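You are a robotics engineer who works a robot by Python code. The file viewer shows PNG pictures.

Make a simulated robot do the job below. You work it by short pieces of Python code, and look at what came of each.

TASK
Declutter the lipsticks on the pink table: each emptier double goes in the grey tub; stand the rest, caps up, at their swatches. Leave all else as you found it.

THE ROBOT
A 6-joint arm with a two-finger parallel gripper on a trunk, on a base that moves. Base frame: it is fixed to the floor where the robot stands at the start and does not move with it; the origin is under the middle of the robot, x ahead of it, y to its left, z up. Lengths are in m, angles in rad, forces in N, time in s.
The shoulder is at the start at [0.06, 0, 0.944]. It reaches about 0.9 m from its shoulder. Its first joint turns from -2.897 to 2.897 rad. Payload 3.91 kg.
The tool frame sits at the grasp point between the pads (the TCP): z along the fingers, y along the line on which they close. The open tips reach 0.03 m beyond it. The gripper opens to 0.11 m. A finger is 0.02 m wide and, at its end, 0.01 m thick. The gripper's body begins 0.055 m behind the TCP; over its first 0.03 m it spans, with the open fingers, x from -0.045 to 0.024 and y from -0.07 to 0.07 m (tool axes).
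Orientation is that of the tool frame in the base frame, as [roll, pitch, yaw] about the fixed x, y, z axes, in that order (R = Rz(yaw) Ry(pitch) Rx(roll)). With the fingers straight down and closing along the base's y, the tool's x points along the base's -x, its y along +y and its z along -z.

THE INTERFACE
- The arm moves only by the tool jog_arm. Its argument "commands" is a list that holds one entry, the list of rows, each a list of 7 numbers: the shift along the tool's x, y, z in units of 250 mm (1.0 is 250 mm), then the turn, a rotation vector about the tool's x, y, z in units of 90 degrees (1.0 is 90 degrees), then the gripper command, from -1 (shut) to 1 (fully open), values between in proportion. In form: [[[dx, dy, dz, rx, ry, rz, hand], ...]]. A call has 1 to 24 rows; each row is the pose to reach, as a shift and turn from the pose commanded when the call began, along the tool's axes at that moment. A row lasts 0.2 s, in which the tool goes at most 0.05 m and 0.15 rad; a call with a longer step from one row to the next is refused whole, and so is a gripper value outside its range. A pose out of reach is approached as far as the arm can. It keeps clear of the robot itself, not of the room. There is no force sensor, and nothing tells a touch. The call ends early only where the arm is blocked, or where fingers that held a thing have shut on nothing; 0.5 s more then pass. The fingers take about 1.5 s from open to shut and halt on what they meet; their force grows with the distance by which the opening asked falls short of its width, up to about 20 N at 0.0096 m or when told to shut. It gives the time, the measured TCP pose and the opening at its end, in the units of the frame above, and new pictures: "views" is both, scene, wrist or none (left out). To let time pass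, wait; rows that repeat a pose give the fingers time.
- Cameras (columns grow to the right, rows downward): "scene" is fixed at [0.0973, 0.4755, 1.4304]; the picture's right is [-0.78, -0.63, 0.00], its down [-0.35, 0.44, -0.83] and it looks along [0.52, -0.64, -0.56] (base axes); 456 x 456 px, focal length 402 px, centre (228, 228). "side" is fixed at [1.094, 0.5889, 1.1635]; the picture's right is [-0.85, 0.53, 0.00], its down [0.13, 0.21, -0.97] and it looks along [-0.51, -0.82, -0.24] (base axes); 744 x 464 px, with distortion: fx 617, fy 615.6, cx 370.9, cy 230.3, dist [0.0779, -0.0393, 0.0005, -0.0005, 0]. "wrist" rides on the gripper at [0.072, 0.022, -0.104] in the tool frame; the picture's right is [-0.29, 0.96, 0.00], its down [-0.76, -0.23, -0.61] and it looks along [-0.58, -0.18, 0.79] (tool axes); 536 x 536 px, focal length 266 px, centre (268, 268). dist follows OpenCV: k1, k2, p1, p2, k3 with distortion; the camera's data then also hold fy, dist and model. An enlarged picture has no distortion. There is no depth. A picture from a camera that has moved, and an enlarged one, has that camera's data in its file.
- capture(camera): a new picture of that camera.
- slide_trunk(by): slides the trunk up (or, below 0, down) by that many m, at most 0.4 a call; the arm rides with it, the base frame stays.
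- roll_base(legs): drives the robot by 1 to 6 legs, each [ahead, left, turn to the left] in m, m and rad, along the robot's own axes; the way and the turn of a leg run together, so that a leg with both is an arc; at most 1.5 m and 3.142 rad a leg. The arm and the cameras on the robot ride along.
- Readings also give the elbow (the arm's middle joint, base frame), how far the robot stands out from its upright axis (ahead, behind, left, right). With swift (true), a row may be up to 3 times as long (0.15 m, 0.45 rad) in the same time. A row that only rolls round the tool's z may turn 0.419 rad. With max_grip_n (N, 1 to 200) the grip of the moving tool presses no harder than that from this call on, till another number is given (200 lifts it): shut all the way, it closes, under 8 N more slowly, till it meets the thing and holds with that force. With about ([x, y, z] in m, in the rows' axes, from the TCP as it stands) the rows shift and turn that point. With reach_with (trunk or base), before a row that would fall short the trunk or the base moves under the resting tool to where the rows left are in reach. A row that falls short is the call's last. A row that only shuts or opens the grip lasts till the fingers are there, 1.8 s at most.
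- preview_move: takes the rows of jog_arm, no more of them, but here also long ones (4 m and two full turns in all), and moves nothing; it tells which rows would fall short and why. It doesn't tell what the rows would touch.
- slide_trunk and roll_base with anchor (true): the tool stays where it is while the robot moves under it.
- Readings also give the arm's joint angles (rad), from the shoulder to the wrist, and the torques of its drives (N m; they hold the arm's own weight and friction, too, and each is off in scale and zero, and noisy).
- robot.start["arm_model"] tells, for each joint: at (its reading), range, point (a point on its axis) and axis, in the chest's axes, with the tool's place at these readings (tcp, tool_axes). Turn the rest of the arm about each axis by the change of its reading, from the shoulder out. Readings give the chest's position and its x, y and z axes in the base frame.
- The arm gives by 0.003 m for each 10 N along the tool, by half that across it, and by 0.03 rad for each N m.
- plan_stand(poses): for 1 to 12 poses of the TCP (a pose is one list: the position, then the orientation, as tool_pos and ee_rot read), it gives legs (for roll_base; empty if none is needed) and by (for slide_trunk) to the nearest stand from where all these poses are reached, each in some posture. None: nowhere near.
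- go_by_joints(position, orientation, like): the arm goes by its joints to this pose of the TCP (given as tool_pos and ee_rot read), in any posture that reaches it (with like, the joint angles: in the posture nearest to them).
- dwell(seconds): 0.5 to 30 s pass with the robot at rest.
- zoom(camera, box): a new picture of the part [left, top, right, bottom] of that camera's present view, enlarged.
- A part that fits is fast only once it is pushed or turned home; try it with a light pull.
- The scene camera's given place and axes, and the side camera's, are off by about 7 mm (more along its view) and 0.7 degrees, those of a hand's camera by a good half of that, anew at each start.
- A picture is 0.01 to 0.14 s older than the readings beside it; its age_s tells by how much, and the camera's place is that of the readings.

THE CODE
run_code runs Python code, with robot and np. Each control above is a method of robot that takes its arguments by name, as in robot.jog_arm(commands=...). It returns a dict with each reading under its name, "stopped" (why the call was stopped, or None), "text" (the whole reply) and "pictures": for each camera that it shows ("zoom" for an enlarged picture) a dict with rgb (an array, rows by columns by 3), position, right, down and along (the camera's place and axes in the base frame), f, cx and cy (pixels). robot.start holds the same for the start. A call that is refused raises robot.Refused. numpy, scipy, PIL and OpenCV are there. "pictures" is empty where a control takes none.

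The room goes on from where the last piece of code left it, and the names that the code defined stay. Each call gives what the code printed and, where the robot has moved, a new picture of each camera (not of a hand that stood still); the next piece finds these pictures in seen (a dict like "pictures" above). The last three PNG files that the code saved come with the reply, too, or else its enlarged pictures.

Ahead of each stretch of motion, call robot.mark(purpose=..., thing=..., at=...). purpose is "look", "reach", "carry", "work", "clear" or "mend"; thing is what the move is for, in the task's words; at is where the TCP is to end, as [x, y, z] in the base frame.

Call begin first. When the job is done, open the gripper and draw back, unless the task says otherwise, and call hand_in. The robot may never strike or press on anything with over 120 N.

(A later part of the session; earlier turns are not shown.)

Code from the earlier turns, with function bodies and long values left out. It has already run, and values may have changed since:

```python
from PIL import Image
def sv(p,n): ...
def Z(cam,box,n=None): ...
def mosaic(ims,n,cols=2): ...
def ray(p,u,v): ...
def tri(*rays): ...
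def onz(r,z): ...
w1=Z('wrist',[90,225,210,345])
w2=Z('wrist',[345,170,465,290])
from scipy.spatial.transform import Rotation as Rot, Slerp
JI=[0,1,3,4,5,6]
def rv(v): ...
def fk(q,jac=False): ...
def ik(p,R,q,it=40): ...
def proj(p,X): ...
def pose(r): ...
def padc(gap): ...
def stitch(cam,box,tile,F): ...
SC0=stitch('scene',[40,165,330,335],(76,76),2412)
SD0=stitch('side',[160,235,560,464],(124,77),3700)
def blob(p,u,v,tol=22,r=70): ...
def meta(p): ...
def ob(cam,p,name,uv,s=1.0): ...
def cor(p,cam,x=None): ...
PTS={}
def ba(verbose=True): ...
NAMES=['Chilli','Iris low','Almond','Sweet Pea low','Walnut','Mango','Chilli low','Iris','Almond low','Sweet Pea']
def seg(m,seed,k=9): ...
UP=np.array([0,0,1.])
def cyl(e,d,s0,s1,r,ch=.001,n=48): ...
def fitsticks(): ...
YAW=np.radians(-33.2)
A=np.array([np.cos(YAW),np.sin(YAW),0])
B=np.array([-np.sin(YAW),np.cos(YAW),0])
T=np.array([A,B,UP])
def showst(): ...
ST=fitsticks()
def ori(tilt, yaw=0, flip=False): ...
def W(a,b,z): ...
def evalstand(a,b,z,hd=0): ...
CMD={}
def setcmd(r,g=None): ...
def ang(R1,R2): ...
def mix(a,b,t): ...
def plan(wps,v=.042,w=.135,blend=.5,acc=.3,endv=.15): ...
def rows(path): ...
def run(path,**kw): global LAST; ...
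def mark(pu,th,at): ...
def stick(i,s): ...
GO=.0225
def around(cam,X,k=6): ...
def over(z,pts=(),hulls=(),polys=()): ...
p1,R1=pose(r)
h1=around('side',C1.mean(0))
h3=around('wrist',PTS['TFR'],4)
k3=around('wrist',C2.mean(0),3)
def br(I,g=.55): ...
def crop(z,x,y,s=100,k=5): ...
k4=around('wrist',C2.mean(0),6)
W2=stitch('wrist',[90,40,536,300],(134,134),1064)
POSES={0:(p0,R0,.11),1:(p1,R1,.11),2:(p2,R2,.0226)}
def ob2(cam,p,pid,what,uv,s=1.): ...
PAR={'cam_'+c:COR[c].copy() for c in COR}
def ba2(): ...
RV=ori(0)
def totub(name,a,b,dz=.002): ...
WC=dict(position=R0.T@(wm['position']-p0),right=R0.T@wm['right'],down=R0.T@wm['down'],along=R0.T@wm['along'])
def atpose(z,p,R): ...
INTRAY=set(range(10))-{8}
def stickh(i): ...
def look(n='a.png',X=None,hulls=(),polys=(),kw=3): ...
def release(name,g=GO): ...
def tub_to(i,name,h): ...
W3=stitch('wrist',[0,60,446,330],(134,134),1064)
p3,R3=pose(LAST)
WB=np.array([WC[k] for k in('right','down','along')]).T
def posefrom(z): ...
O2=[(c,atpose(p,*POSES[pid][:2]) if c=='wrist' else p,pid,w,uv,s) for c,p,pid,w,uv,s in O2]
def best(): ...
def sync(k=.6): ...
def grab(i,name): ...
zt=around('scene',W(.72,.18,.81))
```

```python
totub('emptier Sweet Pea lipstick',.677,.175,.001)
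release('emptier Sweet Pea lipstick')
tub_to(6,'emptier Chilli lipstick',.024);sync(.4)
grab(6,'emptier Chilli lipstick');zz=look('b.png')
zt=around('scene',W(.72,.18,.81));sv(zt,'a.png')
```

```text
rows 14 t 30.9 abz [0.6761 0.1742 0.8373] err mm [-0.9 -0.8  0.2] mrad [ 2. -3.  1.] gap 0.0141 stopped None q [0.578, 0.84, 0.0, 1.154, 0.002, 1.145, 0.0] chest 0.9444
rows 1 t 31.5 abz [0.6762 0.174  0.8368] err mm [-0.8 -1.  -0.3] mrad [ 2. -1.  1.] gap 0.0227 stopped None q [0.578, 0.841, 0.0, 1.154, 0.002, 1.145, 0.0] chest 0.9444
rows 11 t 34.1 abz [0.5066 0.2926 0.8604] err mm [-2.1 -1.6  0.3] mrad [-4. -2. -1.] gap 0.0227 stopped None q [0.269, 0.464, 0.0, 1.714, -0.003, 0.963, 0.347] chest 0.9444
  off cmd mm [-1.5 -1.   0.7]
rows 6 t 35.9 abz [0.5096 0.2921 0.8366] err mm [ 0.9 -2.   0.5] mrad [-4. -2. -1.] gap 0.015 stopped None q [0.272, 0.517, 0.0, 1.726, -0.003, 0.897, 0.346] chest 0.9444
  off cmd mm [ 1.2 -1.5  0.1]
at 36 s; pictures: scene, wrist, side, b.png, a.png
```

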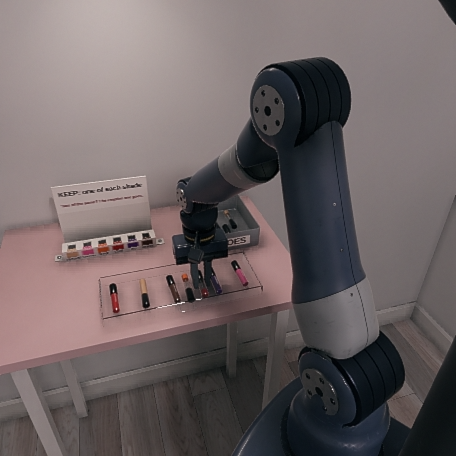

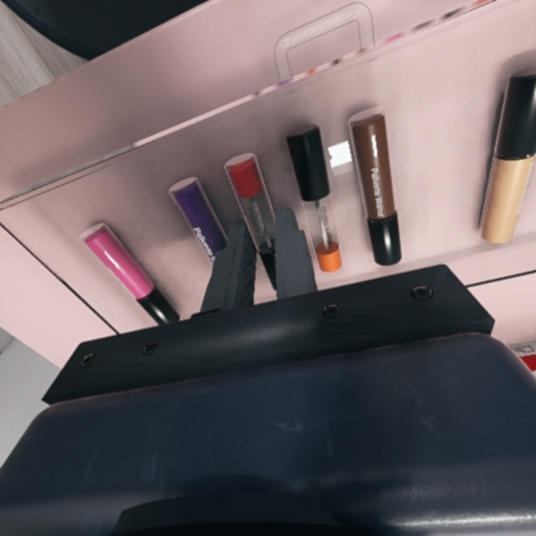

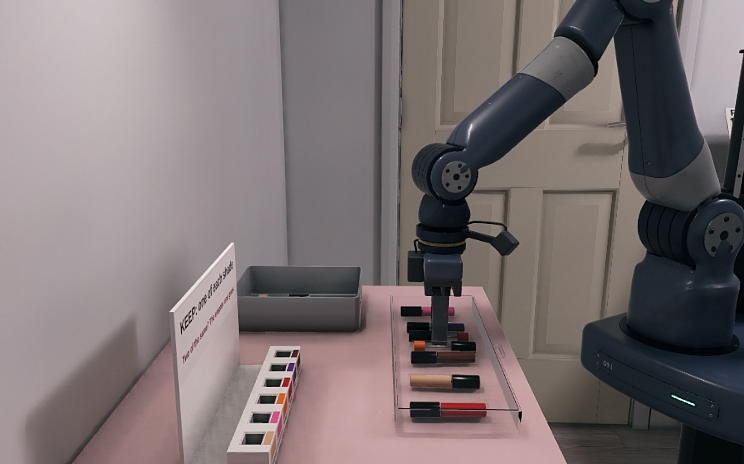

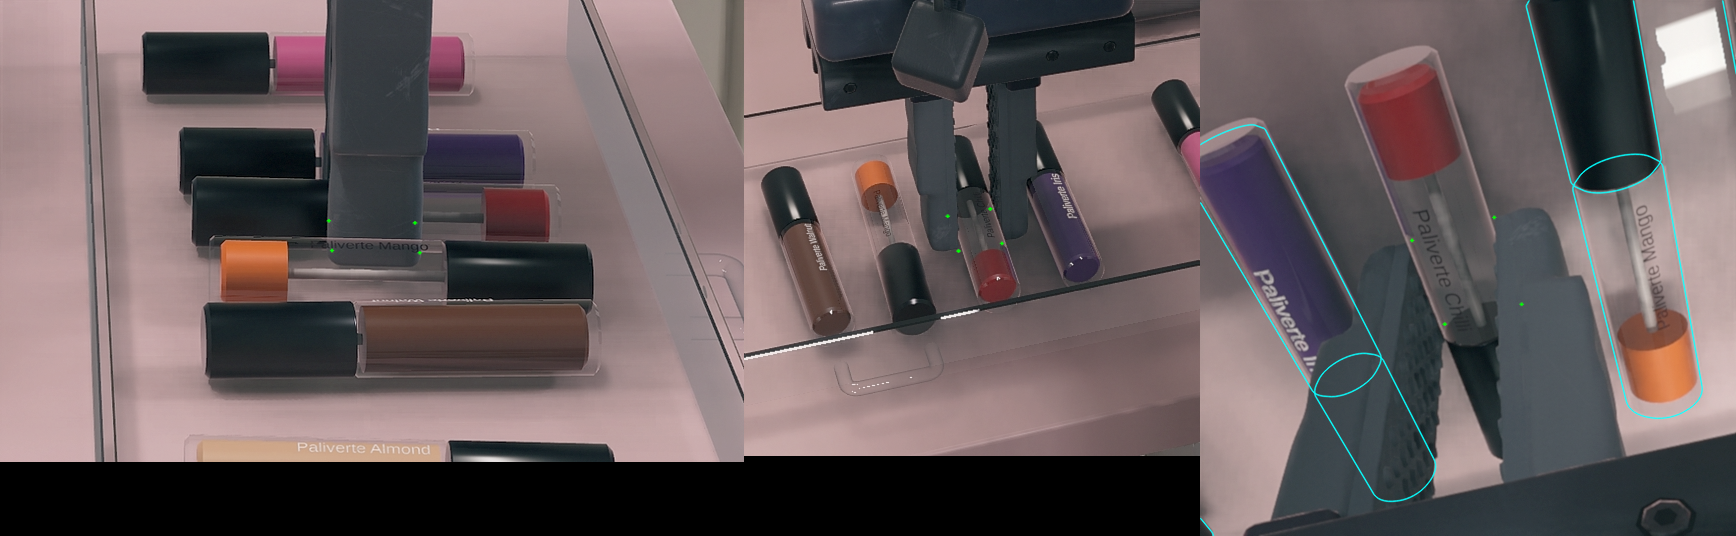

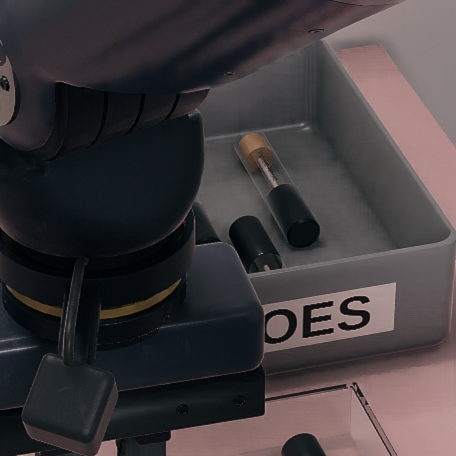

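```python
totub('emptier Chilli lipstick',.677,.219,.001)
release('emptier Chilli lipstick');sync(.2)
sc=cor(SC0,'scene');sd=cor(SD0,'side');zr=PTS['st0'][2]
hq=np.array([T@onz(ray(sd,*uv),zr) for uv in [(511,1168),(648,1168),(618,1246),(483,1244),(696,686),(796,687),(780,732),(679,731)]])
print(hq[:4].mean(0),hq[4:].mean(0))
o,d=ray(sd,487,775);print('plate top',T@(o+d*((T@PTS['sRF'])[1]-B@o)/(B@d)))
HOLE={n:W(hq[:,0].mean(),(T@PTS['st%d'%i])[1],zr) for i,n in enumerate(['Almond','Sweet Pea','Mango','Chilli','Iris','Walnut'])}
def boxp(x,y,z,st=.005):
    g=np.stack(np.meshgrid(*[np.linspace(a,b,max(2,int((b-a)/st)+1)) for a,b in(x,y,z)]),-1).reshape(-1,3)
    lo=np.array([x[0],y[0],z[0]]);hi=np.array([x[1],y[1],z[1]])
    return g[(np.isclose(g,lo)|np.isclose(g,hi)).any(1)]
def sph(c,r):
    v=np.random.RandomState(0).randn(400,3);return c+r*v/np.linalg.norm(v,axis=1)[:,None]
BODY=np.vstack([boxp((-.024,.024),(-.07,.07),(-.105,-.055)),boxp((-.045,-.024),(-.04,.04),(-.1,-.055)),sph([0,0,-.135],.04),sph([0,0,-.205],.065),sph([.083,.025,-.119],.027)])
def fing(g):
    h=max(g,.016)/2;f=np.vstack([boxp((-.01,.01),(h,h+.01),(.005,.03),.003),boxp((-.011,.011),(h,h+.018),(-.055,.005),.003)])
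    return np.vstack([f,f*[1,-1,1]])
STOOD=[]
def clear(path,held=None,skip=()):
    bx={'tubF':((.62,.108,.8),(.626,.259,.856)),'tubL':((.62,.254,.8),(.813,.259,.856)),'tubR':((.62,.108,.8),(.813,.113,.856)),'trayB':((.571,.171,.8),(.5755,.511,.827)),'trayF':((.445,.171,.8),(.449,.511,.827)),'trayL':((.445,.507,.8),(.575,.511,.827)),'trayR':((.445,.171,.8),(.575,.175,.827)),
     'rack':((.691,.366,.8),(.73,.591,.8295)),'sign':((.768,.366,.8),(.773,.591,.966))}
    for n in STOOD: h=T@HOLE[n];bx[n]=(h-[.009,.009,0],h+[.009,.009,.06])
    for i in INTRAY: q=np.vstack(stickh(i))@T.T;bx['t'+NAMES[i]]=(q.min(0),q.max(0))
    out={}
    for k,(p,R,g) in enumerate(path):
        for pn,P_ in(('body',BODY),('fing',fing(g)),('held',held)):
            if P_ is None: continue
            X=(p+P_@R.T)@T.T
            for n,(lo,hi) in bx.items():
                if n in skip: continue
                d=np.linalg.norm(np.maximum(0,np.maximum(np.array(lo)-X,X-np.array(hi))),axis=1).min()
                if d<.016 and d*1e3<out.get((pn,n),(99,))[0]: out[pn,n]=(round(float(d*1e3),1),k)
    return out
def joints(path,q=None):
    q=np.array(LAST['joint angles']) if q is None else q;qs=[q];em=0
    for p,R,g in path: q,e=ik(p-[.1436,.0733,LAST['chest position'][2]],R,q);qs.append(q);em=max(em,e)
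    qs=np.array(qs);print('   n',len(path),'ik %.4f'%em,'min',qs.min(0)[JI].round(2),'max',qs.max(0)[JI].round(2),'step',np.abs(np.diff(qs,axis=0)).max(0)[JI].round(2));return q
LL=.0838
def graspof(i,tilt,flip=False,s=.016,depth=.006):
    R=ori(tilt,ST[i]['yaw']-YAW,flip);t=np.radians(abs(tilt));d=stick(i,1)-stick(i,0)
    corner=stick(i,s-depth*(1/np.tan(t)-np.tan(t))/2)-UP*depth
    p=corner-R@np.array([-.01*np.sign(R[2,0]),0,.03])
    return dict(i=i,name=NAMES[i],p=p,R=R,tilt=tilt,flip=flip,foot=R.T@(stick(i,LL)-p),d=R.T@d,G=R.T@(stick(i,s)-p),pts=(np.vstack([cyl(stick(i,0),d,x,x+.012,.008,n=16) for x in np.linspace(0,LL-.012,7)])-p)@R)
def carrywps(K,h=.008):
    H=HOLE[K['name']];Rp=ori(90+K['tilt']);e=H+UP*h-Rp@K['foot'];Ge=e+Rp@K['G'];G0=K['p']+K['R']@K['G']
    R1=ori(K['tilt']+8,ST[K['i']]['yaw']-YAW);R2=ori(K['tilt']+78)
    K['Rp']=Rp
    return [(G0+UP*.075-A*.005-R1@K['G'],R1,0,(.6,.3)),(Ge-A*.05+UP*.022-R2@K['G'],R2,0,(.3,.6)),(e,Rp,0)]
save=dict(CMD)
K=graspof(4,-30);p=CMD['p']
reach1=plan([(np.r_[p[:2],.93],RV,GO,(.55,.3)),(K['p']+UP*.085,K['R'],GO,(.5,.75)),(K['p']+UP*.024,K['R'],GO)],v=.04,endv=.08)
print(clear(reach1));q=joints(reach1)
for i,t in((4,-30),(7,-25),(9,-25),(0,-30)):
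    K_=graspof(i,t);CMD.update(p=K_['p'],R=K_['R'],g=0);pa=plan(carrywps(K_),endv=.08)
    print(NAMES[i],'at grasp',clear([(K_['p'],K_['R'],GO)],skip=['t'+NAMES[i]]),'\n  carry',clear(pa,K_['pts'],skip=['t'+NAMES[i]]));joints(pa,ik(K_['p']-[.1436,.0733,.944],K_['R'],q)[0])
CMD.update(save)
```

```text
rows 12 t 38.7 abz [0.6771 0.2202 0.8375] err mm [0.1 1.2 0.4] mrad [ 1.  4. -5.] gap 0.0146 stopped None q [0.494, 0.85, 0.0, 1.138, 0.0, 1.157, 0.087] chest 0.9444
rows 1 t 39.3 abz [0.6766 0.2202 0.8375] err mm [-0.4  1.2  0.4] mrad [-5. -2. -3.] gap 0.0227 stopped None q [0.494, 0.845, 0.0, 1.145, -0.003, 1.147, 0.091] chest 0.9444
  off cmd mm [-0.3  0.7  0.2]
[0.7104 0.5688 0.8295] [0.7109 0.3887 0.8295]
plate top [0.7688 0.3669 0.803 ]
{('fing', 'tubL'): (5.6, 0), ('fing', 'tWalnut'): (10.0, 10), ('fing', 'tMango'): (10.3, 10)}
   n 11 ik 0.0002 min [ 0.23  0.75  1.04 -0.    1.15  0.08] max [0.5  0.87 1.14 0.15 1.72 0.29] step [0.05 0.04 0.04 0.04 0.13 0.04]
Walnut at grasp {('fing', 'trayB'): (15.0, 0), ('fing', 'tMango'): (1.9, 0)} 
  carry {('fing', 'tMango'): (5.7, 0), ('held', 'tMango'): (13.1, 0), ('held', 'rack'): (8.0, 15)}
   n 16 ik 0.0002 min [ 0.05  0.48  1.15 -1.78  0.43  0.27] max [0.23 0.9  1.63 0.15 1.6  2.08] step [0.02 0.09 0.05 0.39 0.13 0.38]
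Iris at grasp {('body', 'tubF'): (15.4, 0), ('body', 'tubL'): (15.5, 0)} 
  carry {('held', 'rack'): (8.0, 15)}
   n 16 ik 0.0002 min [-0.04  0.45  1.32 -1.89  0.5   0.15] max [0.4  0.79 1.61 0.07 1.46 2.22] step [0.05 0.09 0.03 0.35 0.13 0.35]
Sweet Pea at grasp {('body', 'tubF'): (11.6, 0), ('fing', 'trayB'): (9.4, 0), ('fing', 'trayR'): (0.3, 0)} 
  carry {('fing', 'trayR'): (7.0, 0), ('held', 'trayB'): (11.9, 0), ('held', 'trayR'): (15.8, 0), ('held', 'rack'): (8.0, 15)}
   n 16 ik 0.0002 min [-0.21  0.48  1.31 -1.57  0.66  0.03] max [0.52 0.84 1.48 0.02 1.46 1.97] step [0.08 0.09 0.04 0.24 0.12 0.23]
Chilli at grasp {('fing', 'trayB'): (9.8, 0), ('fing', 'trayL'): (0.0, 0)} 
  carry {('fing', 'trayL'): (5.0, 0), ('held', 'trayB'): (13.7, 0), ('held', 'trayL'): (14.9, 0), ('held', 'rack'): (8.0, 15)}
   n 16 ik 0.0002 min [-0.09  0.59  0.84 -1.56  0.55  0.49] max [0.04 1.06 1.47 0.25 1.7  1.92] step [0.01 0.09 0.06 0.3  0.13 0.27]
at 39 s; pictures: scene, wrist, side
```

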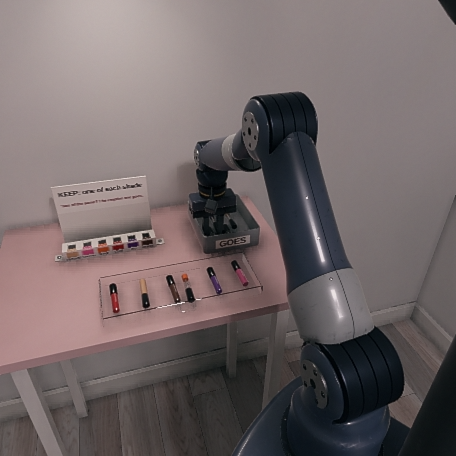

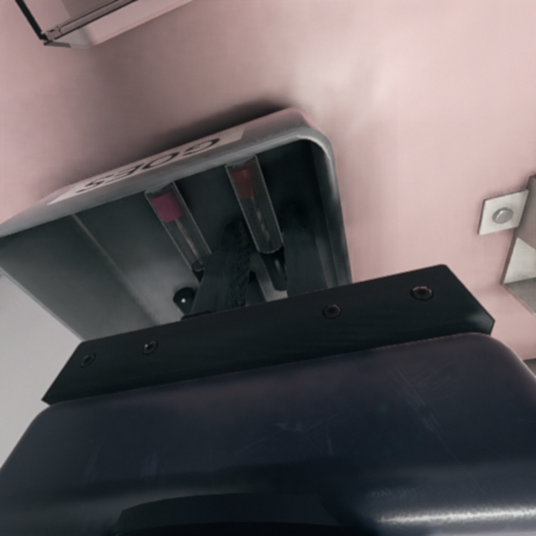

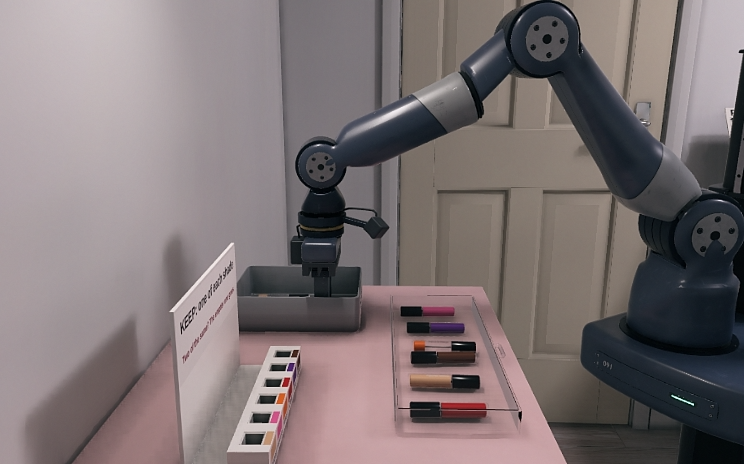

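```python
def intool(z,uv,x=.0098):
    o,d=ray(cor(atpose(z,np.zeros(3),np.eye(3)),'wrist'),*uv);return o+d*(x-o[0])/d[0]
for z,uv,gp in((W2,(478,858),.0226),(W2,(885,751),.0226),(W2,(848,753),.0226),(w1,(196,219),.11),(w2,(829-536,143),.11),(w2,(765-536,147),.11),(w2,(700-536,68),.11)):
    X=intool(z,uv);print(X,'thick',round(abs(X[1])-gp/2,4),'from tip',round(.03-X[2],4))
# side picture of the near finger with the hand open
c=cor(h1,'side');pp=p1+PAR['pose1'][:3]
for uv in((496,167),(556,164),(541,264),(492,268)):
    o,d=ray(c,*uv);o=R1.T@(o-pp);d=R1.T@d;x=-.01 if uv[0]<520 else .01;print(o+d*(x-o[0])/d[0])
for uv in((1426,1031),(2140,1039),(1426,1038),(1395,359),(1395,362)): print('wall',T@onz(ray(sd,*uv),.8268))
c=cor(atpose(W3,p3+PAR['pose3'][:3],R3),'wrist')
for uv in((1425,99),(1397,113),(1455,600)):print('left wall top',T@onz(ray(c,*uv),.8268))
mosaic([crop(h1,440,130,160,4),crop(zz[1],130,110,160,4)],'a.png')
```

```text
[ 0.0098 -0.0262  0.0008] thick 0.0149 from tip 0.0292
[0.0098 0.0258 0.001 ] thick 0.0145 from tip 0.029
[0.0098 0.0216 0.0028] thick 0.0103 from tip 0.0272
[ 0.0098 -0.0703  0.0012] thick 0.0153 from tip 0.0288
[0.0098 0.07   0.001 ] thick 0.015 from tip 0.029
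[0.0098 0.0648 0.0035] thick 0.0098 from tip 0.0265
[0.0098 0.0655 0.025 ] thick 0.0105 from tip 0.005
[-0.01    0.0676  0.0002]
[0.01   0.0696 0.0003]
[0.01   0.0646 0.0293]
[-0.01    0.0672  0.0286]
wall [0.5721 0.5078 0.8268]
wall [0.4479 0.5075 0.8268]
wall [0.5721 0.5101 0.8268]
wall [0.5717 0.17   0.8268]
wall [0.5717 0.1723 0.8268]
left wall top [0.444  0.5113 0.8268]
left wall top [0.4446 0.5081 0.8268]
left wall top [0.5063 0.5117 0.8268]
at 39 s; pictures: a.png
```

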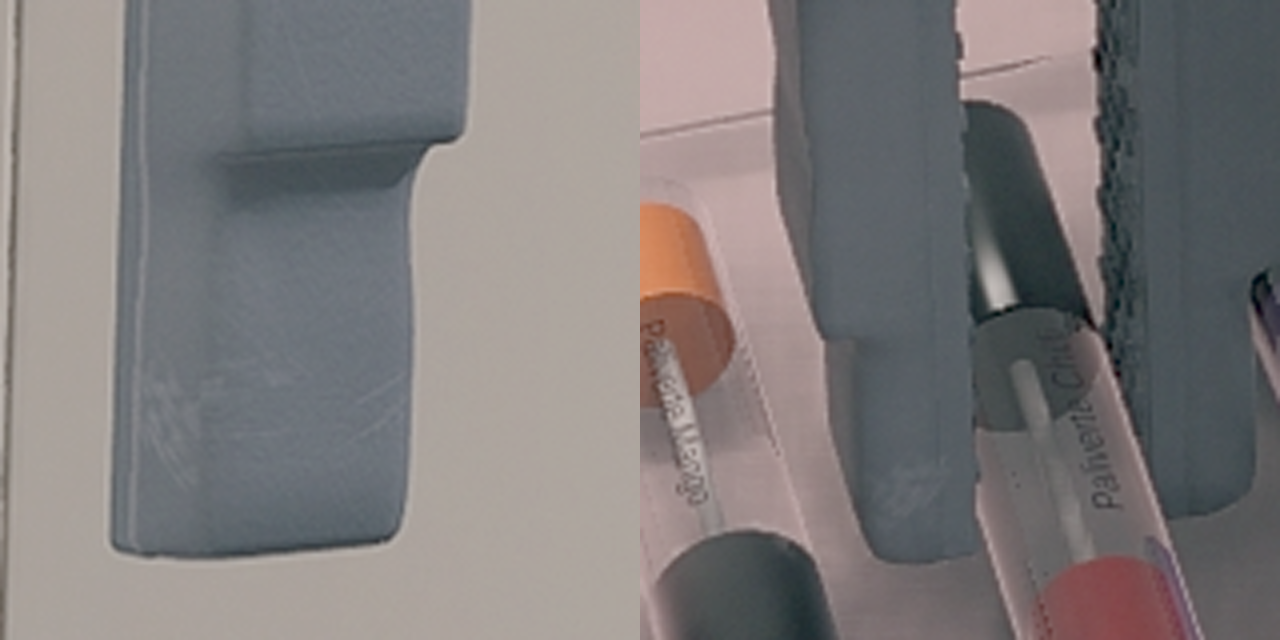

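```python
def fing(g):
    h=max(g,.016)/2;f=np.vstack([boxp((-.01,.01),(h,h+.0105),(.001,.03),.003),boxp((-.01,.01),(h,h+.016),(-.055,.001),.003)])
    return np.vstack([f,f*[1,-1,1]])
mark('reach','Walnut lipstick',K['p'])
run(reach1);sync(.4);zz=look()
```

```text
rows 11 t 42.0 abz [0.5453 0.3604 0.86  ] err mm [ 0.3  1.6 -0.1] mrad [ 1. -2. -3.] gap 0.0227 stopped None q [0.227, 0.862, 0.0, 1.136, 0.157, 1.642, 0.286] chest 0.9444
  off cmd mm [ 0.4  1.8 -0.8]
at 42 s; pictures: scene, wrist, side, a.png
```

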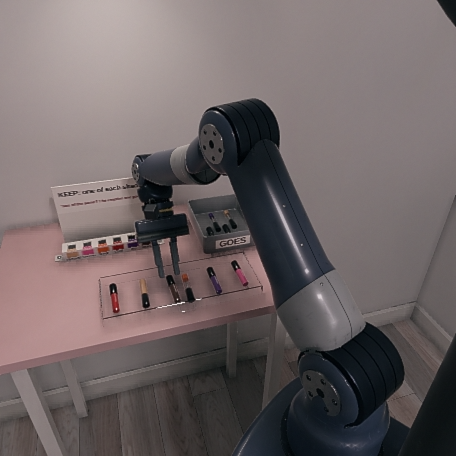

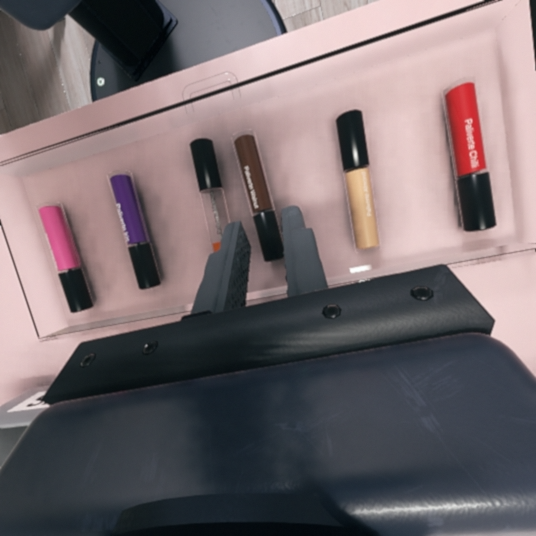

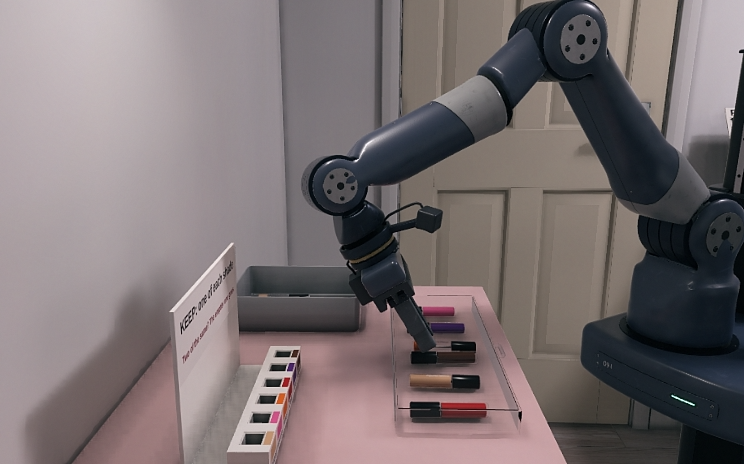

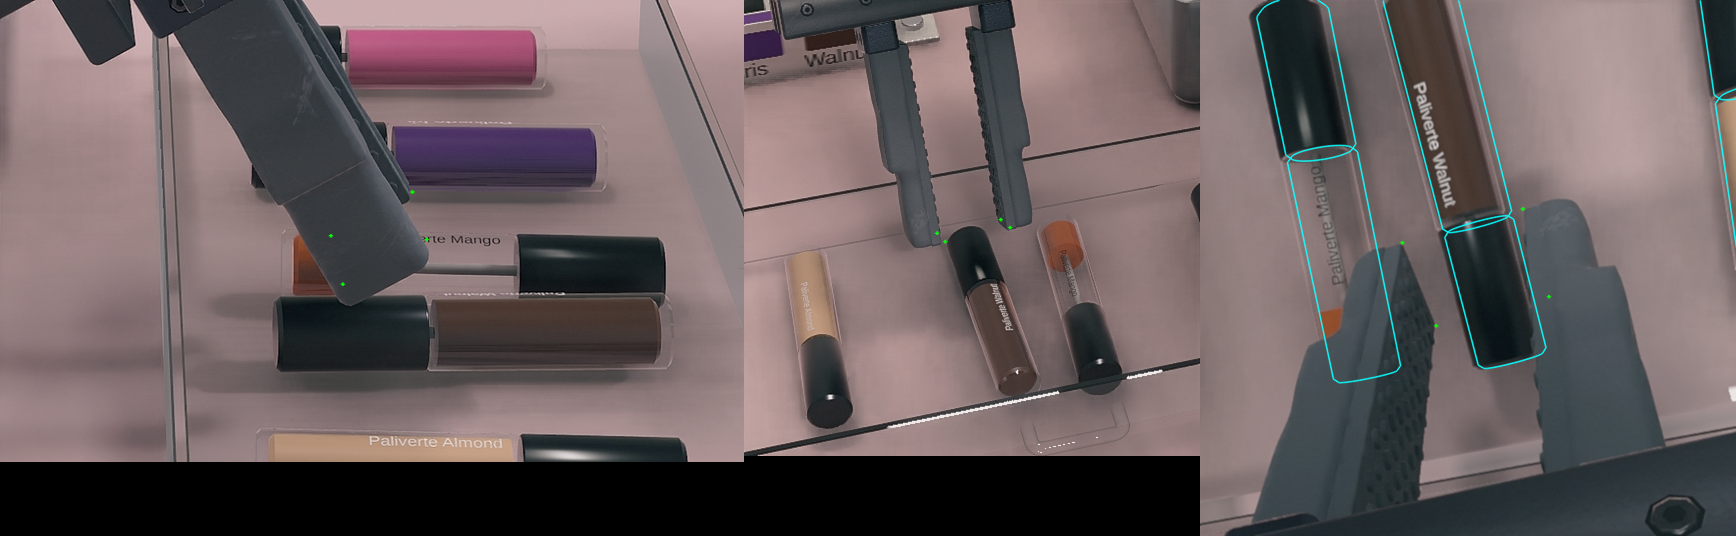

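```python
def heldh(K,p=None,R=None):
    p=CMD['p'] if p is None else p;R=CMD['R'] if R is None else R
    d=R@K['d'];e=p+R@K['foot']-d*LL
    return [cyl(e,d,0,.0317,.008),cyl(e,d,.0317,LL,.008)]
def grabk(K,go=GO):
    h=CMD['p'][2]-K['p'][2]
    mark('reach',K['name']+' lipstick',K['p'])
    r=run(plan([(K['p']+UP*h*.7,K['R'],go,(.6,.4)),(K['p'],K['R'],go)],v=.015)+[(K['p'],K['R'],0.)])
    assert .011<r['finger_gap']<.018
    INTRAY.discard(K['i']);sync(.3)
    p,R=best();f=R.T@(stick(K['i'],LL)-p);f[1]=0;print('foot in hand',f,K['foot']);K['foot']=f
grabk(K);zz=look(hulls=heldh(K))
```

```text
rows 6 t 43.7 abz [0.5453 0.3577 0.835 ] err mm [ 0.3 -1.1 -1.1] mrad [-0. -2. -3.] gap 0.0145 stopped None q [0.23, 0.894, 0.0, 1.155, 0.154, 1.592, 0.274] chest 0.9444
  off cmd mm [ 0.2 -0.9 -1.5]
foot in hand [0.0556 0.     0.0592] [ 0.0547 -0.      0.0604]
at 44 s; pictures: scene, wrist, side, a.png
```

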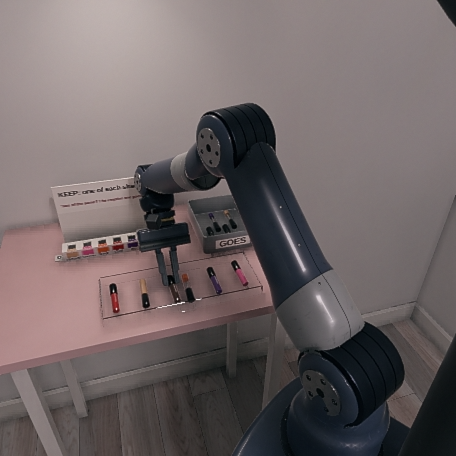

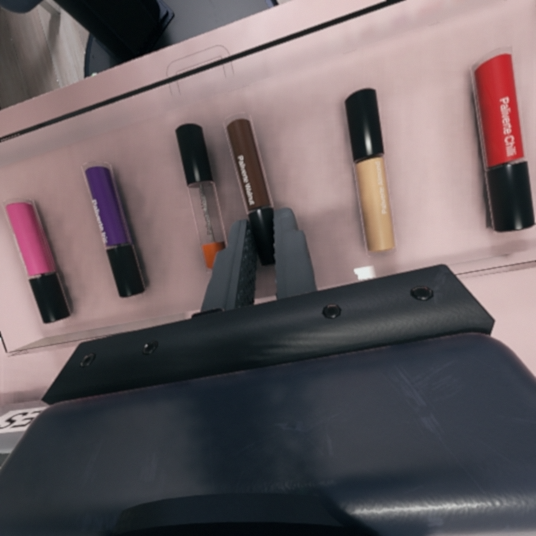

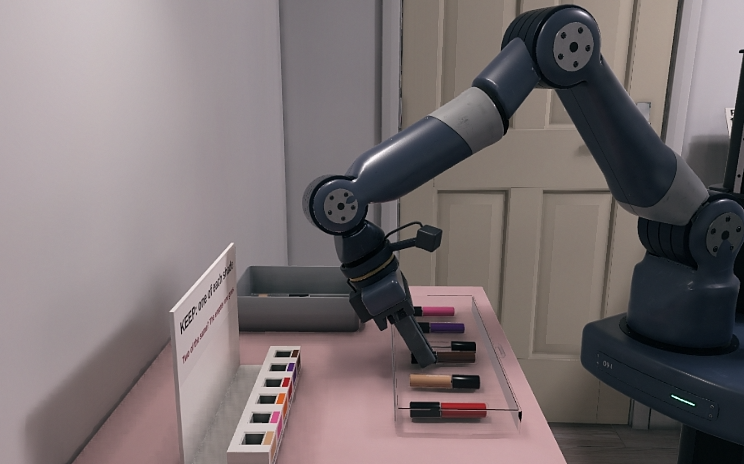

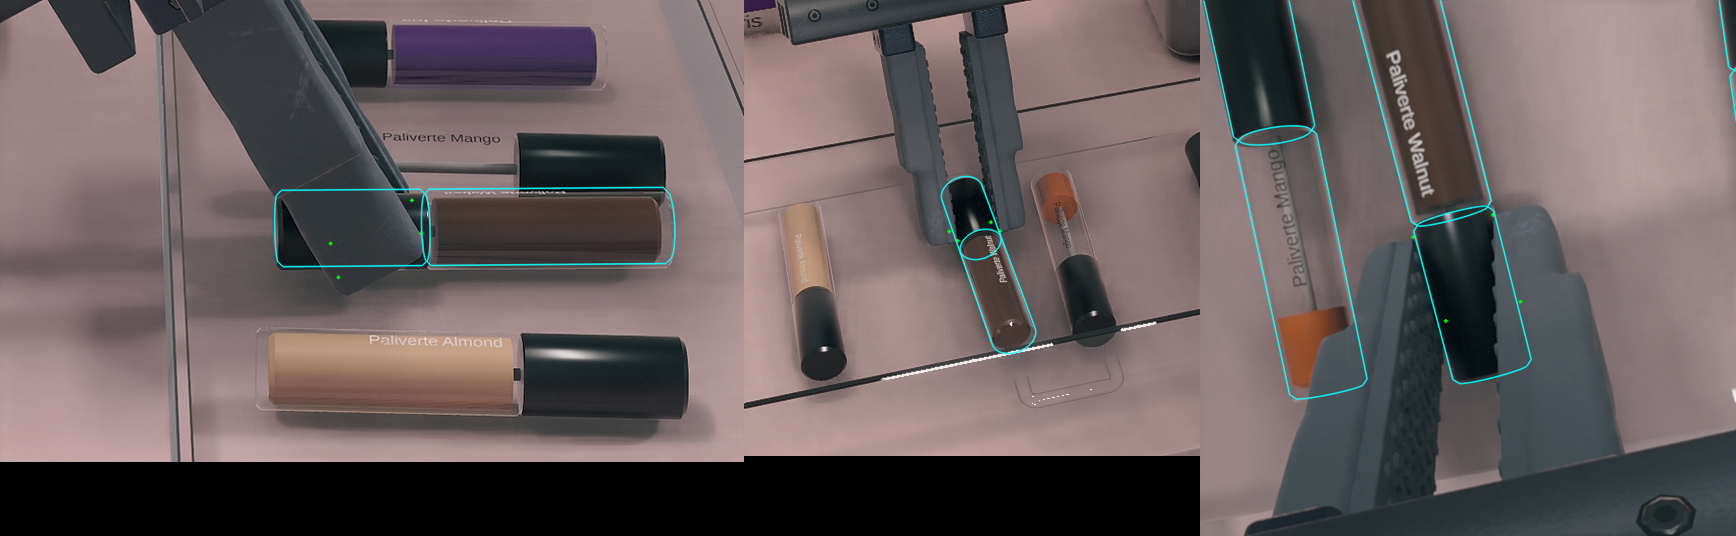

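```python
def holepoly(n,r=.0107): return HOLE[n]+np.array([A*r+B*r,A*r-B*r,-A*r-B*r,-A*r+B*r])
def carry(K,wps=None):
    wps=carrywps(K) if wps is None else wps
    pa=plan(wps,w=.12,endv=.08);print(clear(pa,K['pts']));joints(pa)
    t=robot.preview_move(commands=[rows(pa[:24])])['text'];print(t)
    mark('carry',K['name']+' lipstick',wps[-1][0]-UP*.0335)
    run(pa)
def lookhole(K,n='a.png'):
    p,R=best();H=HOLE[K['name']];print('foot - hole (readings) mm',(T@(p+R@K['foot']-H)*1e3).round(1),'cmd',(T@(CMD['p']+CMD['R']@K['foot']-H)*1e3).round(1))
    zs=[around('side',H+UP*.035),around('scene',H+UP*.03),atpose(around('wrist',H+UP*.02,3.5),p,R)]
    ims=[over(z,(),heldh(K,p,R),[holepoly(k) for k in HOLE if abs((HOLE[k]-H)@B)<.05]) for z in zs]
    Image.fromarray(np.hstack([np.pad(br(i,.85),((0,536-i.shape[0]),(0,0),(0,0))) for i in ims])).save(n);return zs
carry(K);zh=lookhole(K)
```

```text
{('fing', 'tMango'): (5.0, 0), ('held', 'tMango'): (12.8, 0), ('held', 'rack'): (8.2, 16)}
   n 17 ik 0.0003 min [ 0.05  0.48  1.16 -1.77  0.43  0.27] max [0.23 0.89 1.62 0.15 1.59 2.07] step [0.02 0.08 0.04 0.37 0.12 0.36]
every row is in reach
rows 17 t 47.4 abz [0.6875 0.3896 0.9169] err mm [0.3 1.  1.6] mrad [ 0.  3. -1.] gap 0.0145 stopped None q [0.063, 0.637, 0.0, 1.607, -1.747, 0.449, 2.047] chest 0.9437
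foot - hole (readings) mm [-0.   0.2  9.6] cmd [ 0. -0.  8.]
at 47 s; pictures: scene, wrist, side, a.png
```

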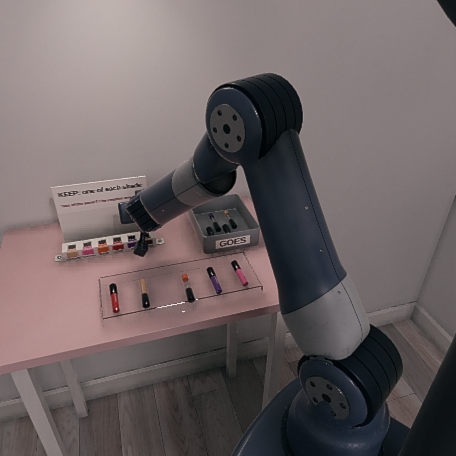

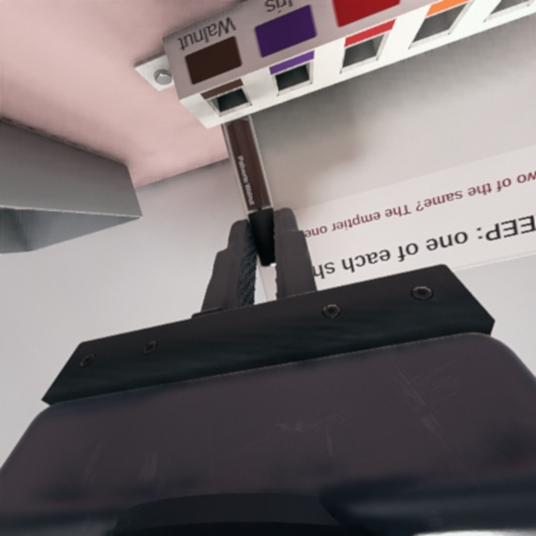

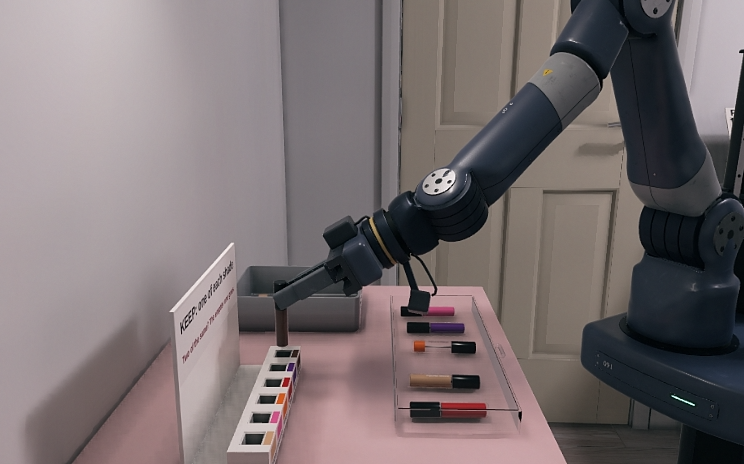

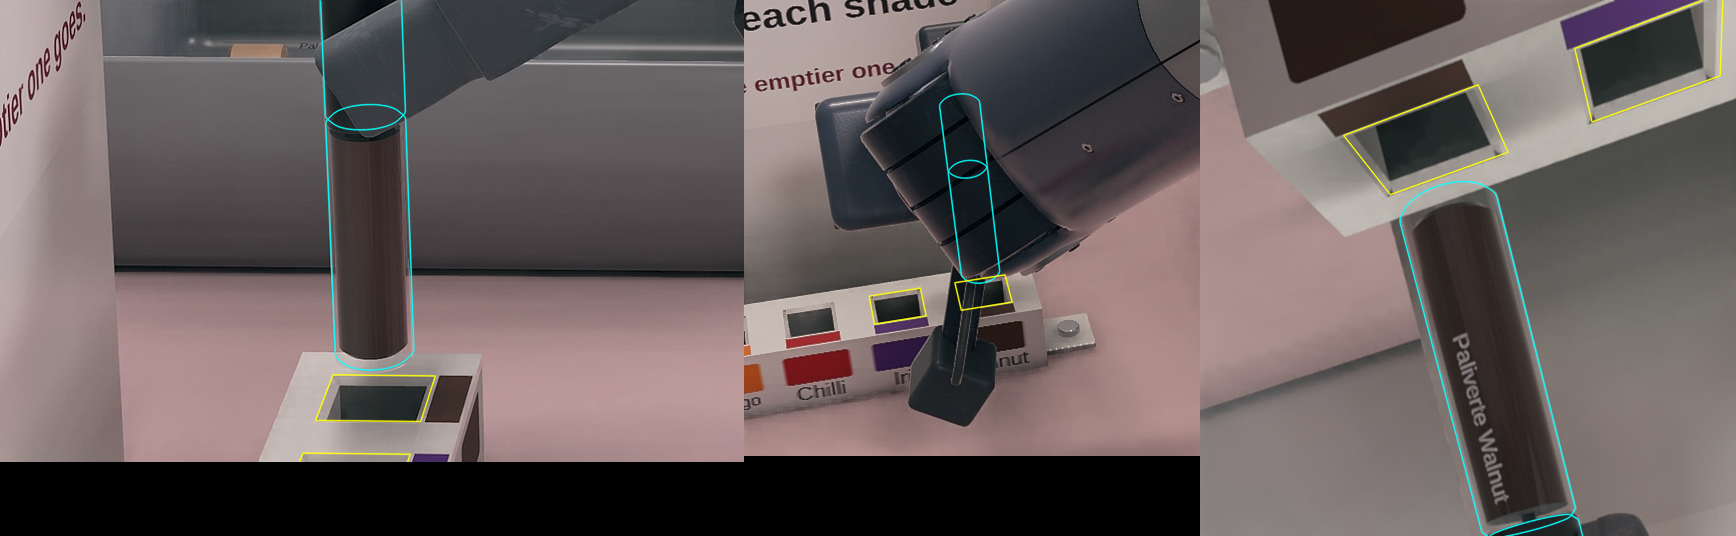

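```python
def insert(K,da=0,db=0,depth=.0255,R=None):
    R=CMD['R'] if R is None else R
    H=HOLE[K['name']]+A*da+B*db
    e=H-UP*depth-R@K['foot'];mark('carry',K['name']+' lipstick',e)
    run(plan([(H+UP*.004-R@K['foot'],R,0,(.5,.1)),(e,R,0)],v=.009,acc=.4))
insert(K,0,.0005);zh=lookhole(K)
```

```text
rows 6 t 48.8 abz [0.6872 0.3898 0.8825] err mm [0.1 0.7 0.7] mrad [0. 3. 1.] gap 0.0145 stopped None q [0.063, 0.71, 0.0, 1.623, -1.918, 0.473, 2.236] chest 0.9437
foot - hole (readings) mm [  0.1   0.8 -25.9] cmd [  0.    0.5 -25.5]
at 49 s; pictures: scene, wrist, side, a.png
```

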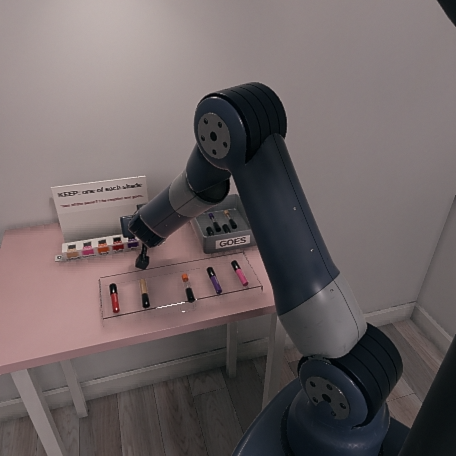

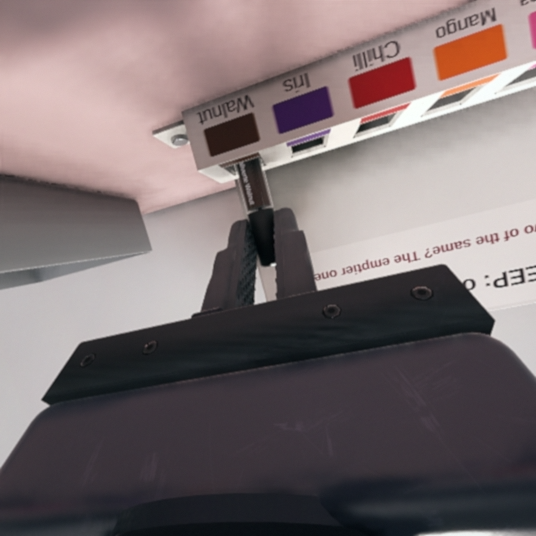

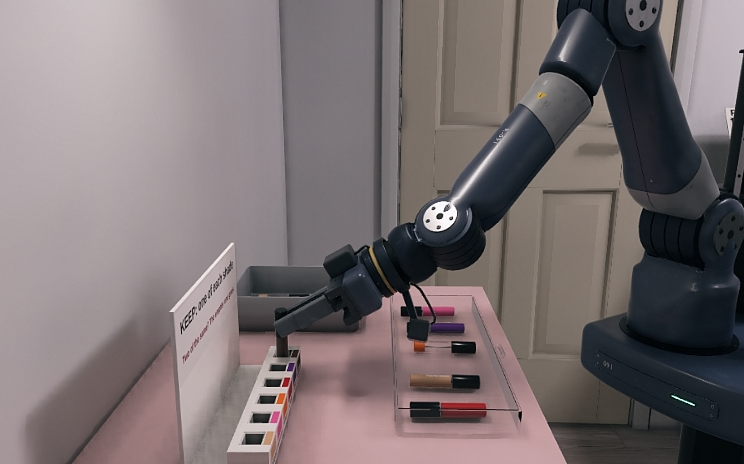

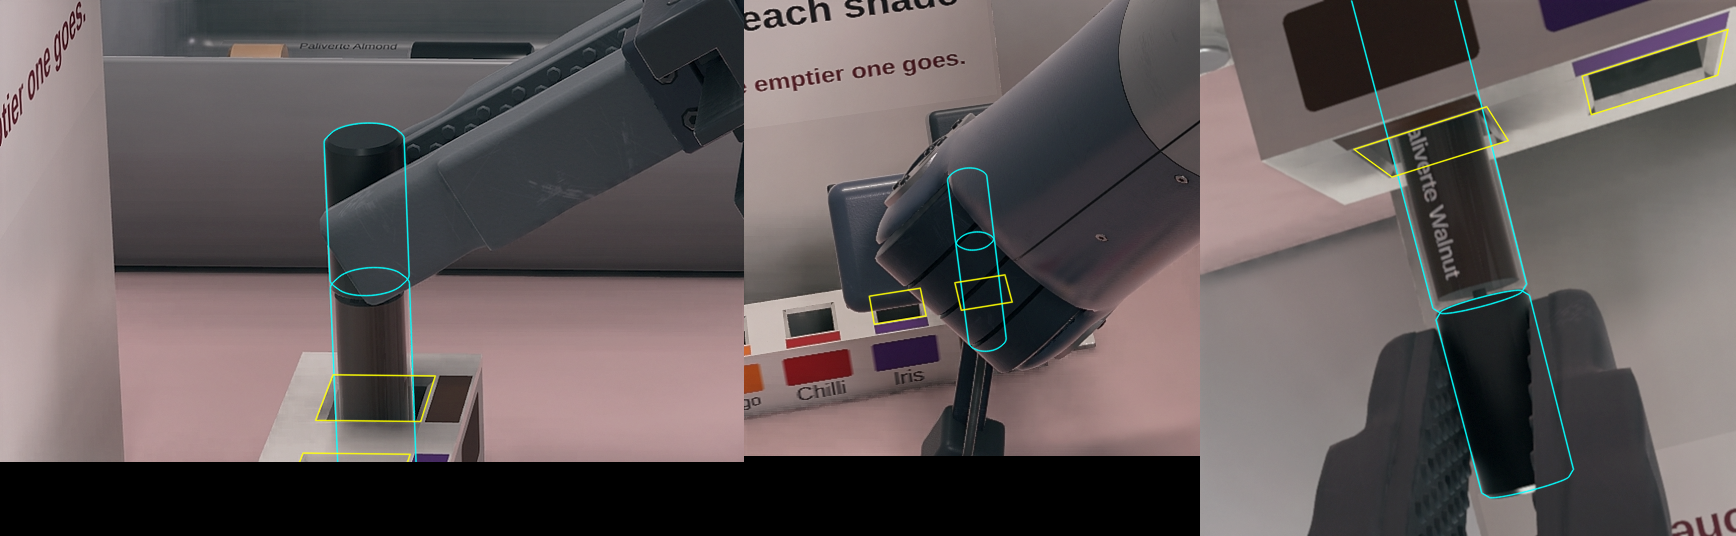

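```python
def rack_to(K2,go=GO,dry=False):
    p,R=CMD['p'],CMD['R']
    pa=plan([(p-R[:,2]*.05+UP*.012,R,CMD['g'],(.5,.25)),(K2['p']+UP*.085,K2['R'],go,(.4,.75)),(K2['p']+UP*.024,K2['R'],go)],v=.04,w=.125,endv=.08)
    print(clear(pa));joints(pa);print(robot.preview_move(commands=[rows(pa[:24])])['text'])
    if dry: return
    mark('reach',K2['name']+' lipstick',K2['p']);run(pa);sync(.4)
release('Walnut lipstick',.024);STOOD.append('Walnut')
sv(around('side',HOLE['Walnut']+UP*.035),'b.png')
K=graspof(7,-27);rack_to(K);zz=look()
```

```text
rows 1 t 49.4 abz [0.6874 0.3895 0.8829] err mm [0.3 0.4 1.1] mrad [-1.  7. -0.] gap 0.0233 stopped None q [0.063, 0.71, 0.0, 1.623, -1.915, 0.471, 2.232] chest 0.9437
{('fing', 'Walnut'): (2.5, 0), ('fing', 'tIris'): (10.4, 16)}
   n 17 ik 0.0002 min [ 0.03  0.46  1.26 -1.92  0.42  0.15] max [0.4  0.77 1.71 0.08 1.6  2.23] step [0.04 0.08 0.05 0.43 0.14 0.44]
every row is in reach
rows 17 t 53.1 abz [0.547  0.2621 0.8623] err mm [ 1.2 -0.8  2. ] mrad [ 1. -1. -5.] gap 0.0233 stopped None q [0.407, 0.77, 0.0, 1.278, 0.079, 1.559, 0.152] chest 0.9437
  off cmd mm [ 1.4 -0.4  1.1]
at 53 s; pictures: scene, wrist, side, b.png, a.png
```

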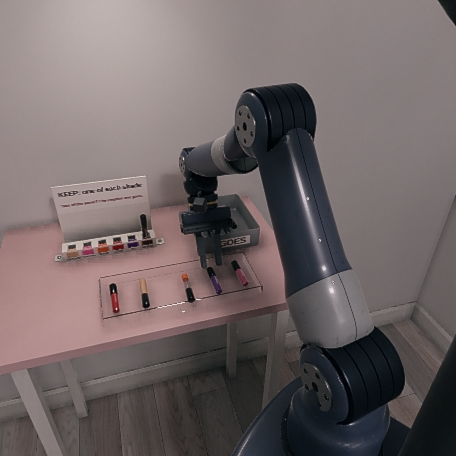

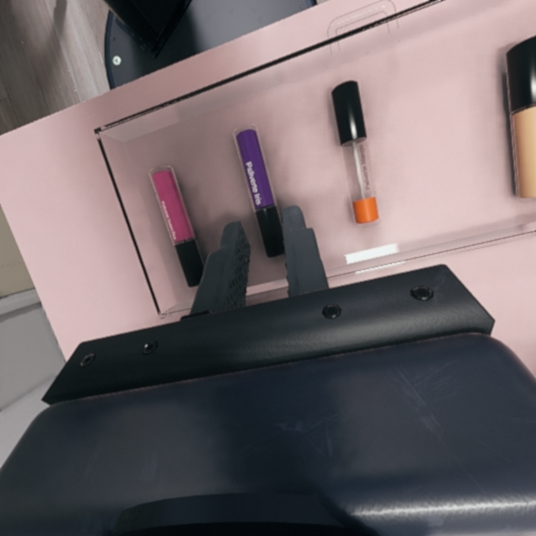

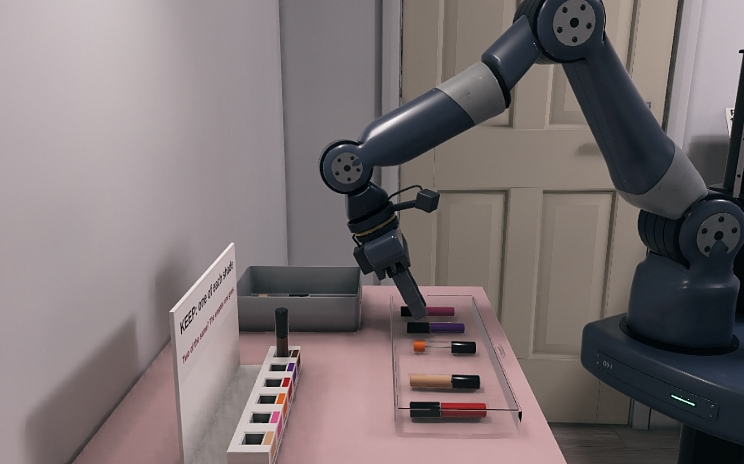

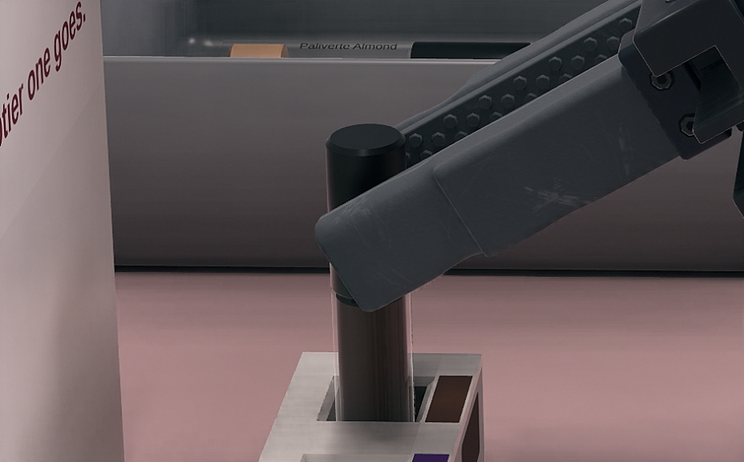

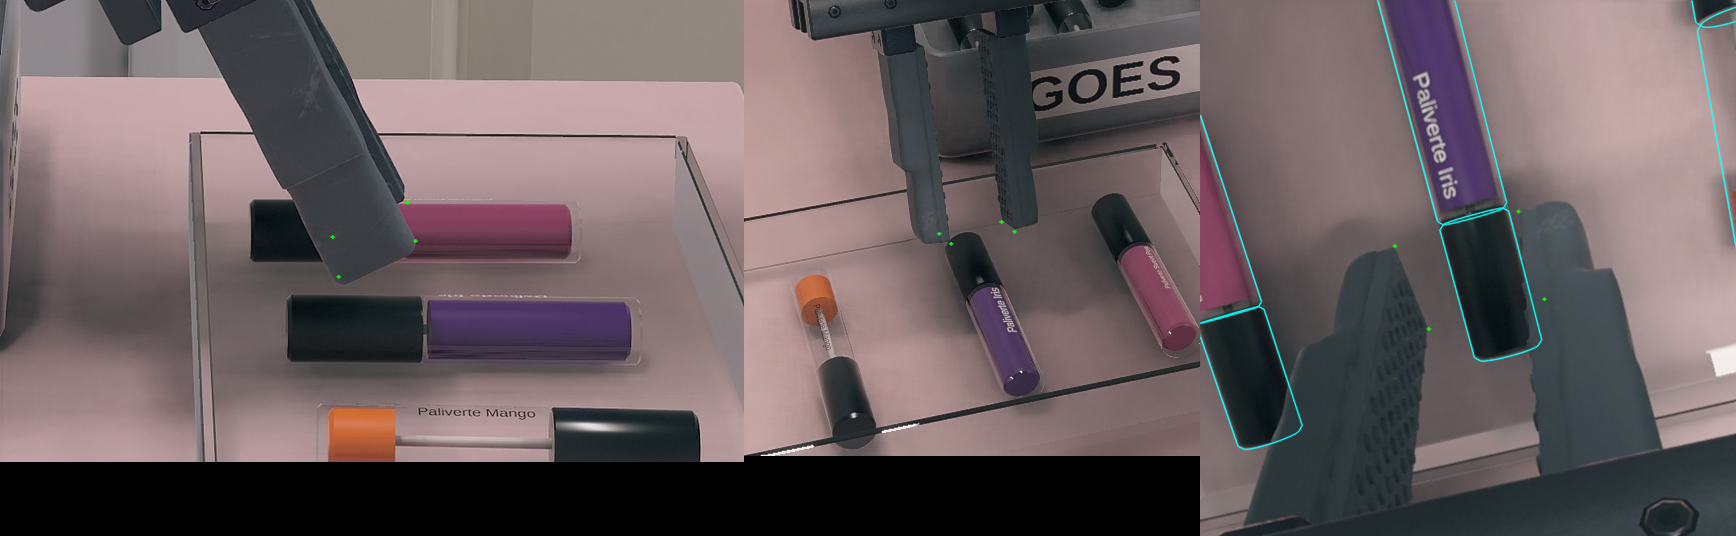

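```python
print(clear([(K['p'],K['R'],GO)]))
grabk(K)
zb=around('side',W(.59,.26,.86),4);p,R=best()
Image.fromarray(br(over(zb,(),[p+boxp((-.045,-.024),(-.02,.02),(-.1,-.055))@R.T]+heldh(K,p,R)),.75)).save('b.png')
carry(K);zh=lookhole(K)
```

```text
{('body', 'tubF'): (12.7, 0), ('body', 'tubL'): (12.8, 0), ('fing', 'tIris'): (2.9, 0)}
rows 6 t 55.0 abz [0.5458 0.2617 0.8371] err mm [ 0.  -1.2  0.8] mrad [-1. -1. -4.] gap 0.0144 stopped None q [0.407, 0.805, 0.0, 1.304, 0.079, 1.497, 0.147] chest 0.9437
  off cmd mm [-0.3 -1.6  0.3]
foot in hand [0.0566 0.     0.0575] [ 0.057  -0.      0.0574]
{('fing', 'Walnut'): (8.8, 16), ('held', 'rack'): (7.7, 16)}
   n 17 ik 0.0002 min [-0.03  0.46  1.3  -1.8   0.5   0.15] max [0.41 0.8  1.59 0.08 1.5  2.14] step [0.04 0.08 0.03 0.33 0.12 0.32]
every row is in reach
rows 17 t 58.9 abz [0.6832 0.4248 0.9124] err mm [-1.8  0.1 -1.7] mrad [-1. -2. -5.] gap 0.0144 stopped None q [-0.017, 0.689, 0.0, 1.576, -1.813, 0.545, 2.152] chest 0.9437
foot - hole (readings) mm [-1.4  0.3  5.7] cmd [0. 0. 8.]
at 59 s; pictures: scene, wrist, side, b.png, a.png
```

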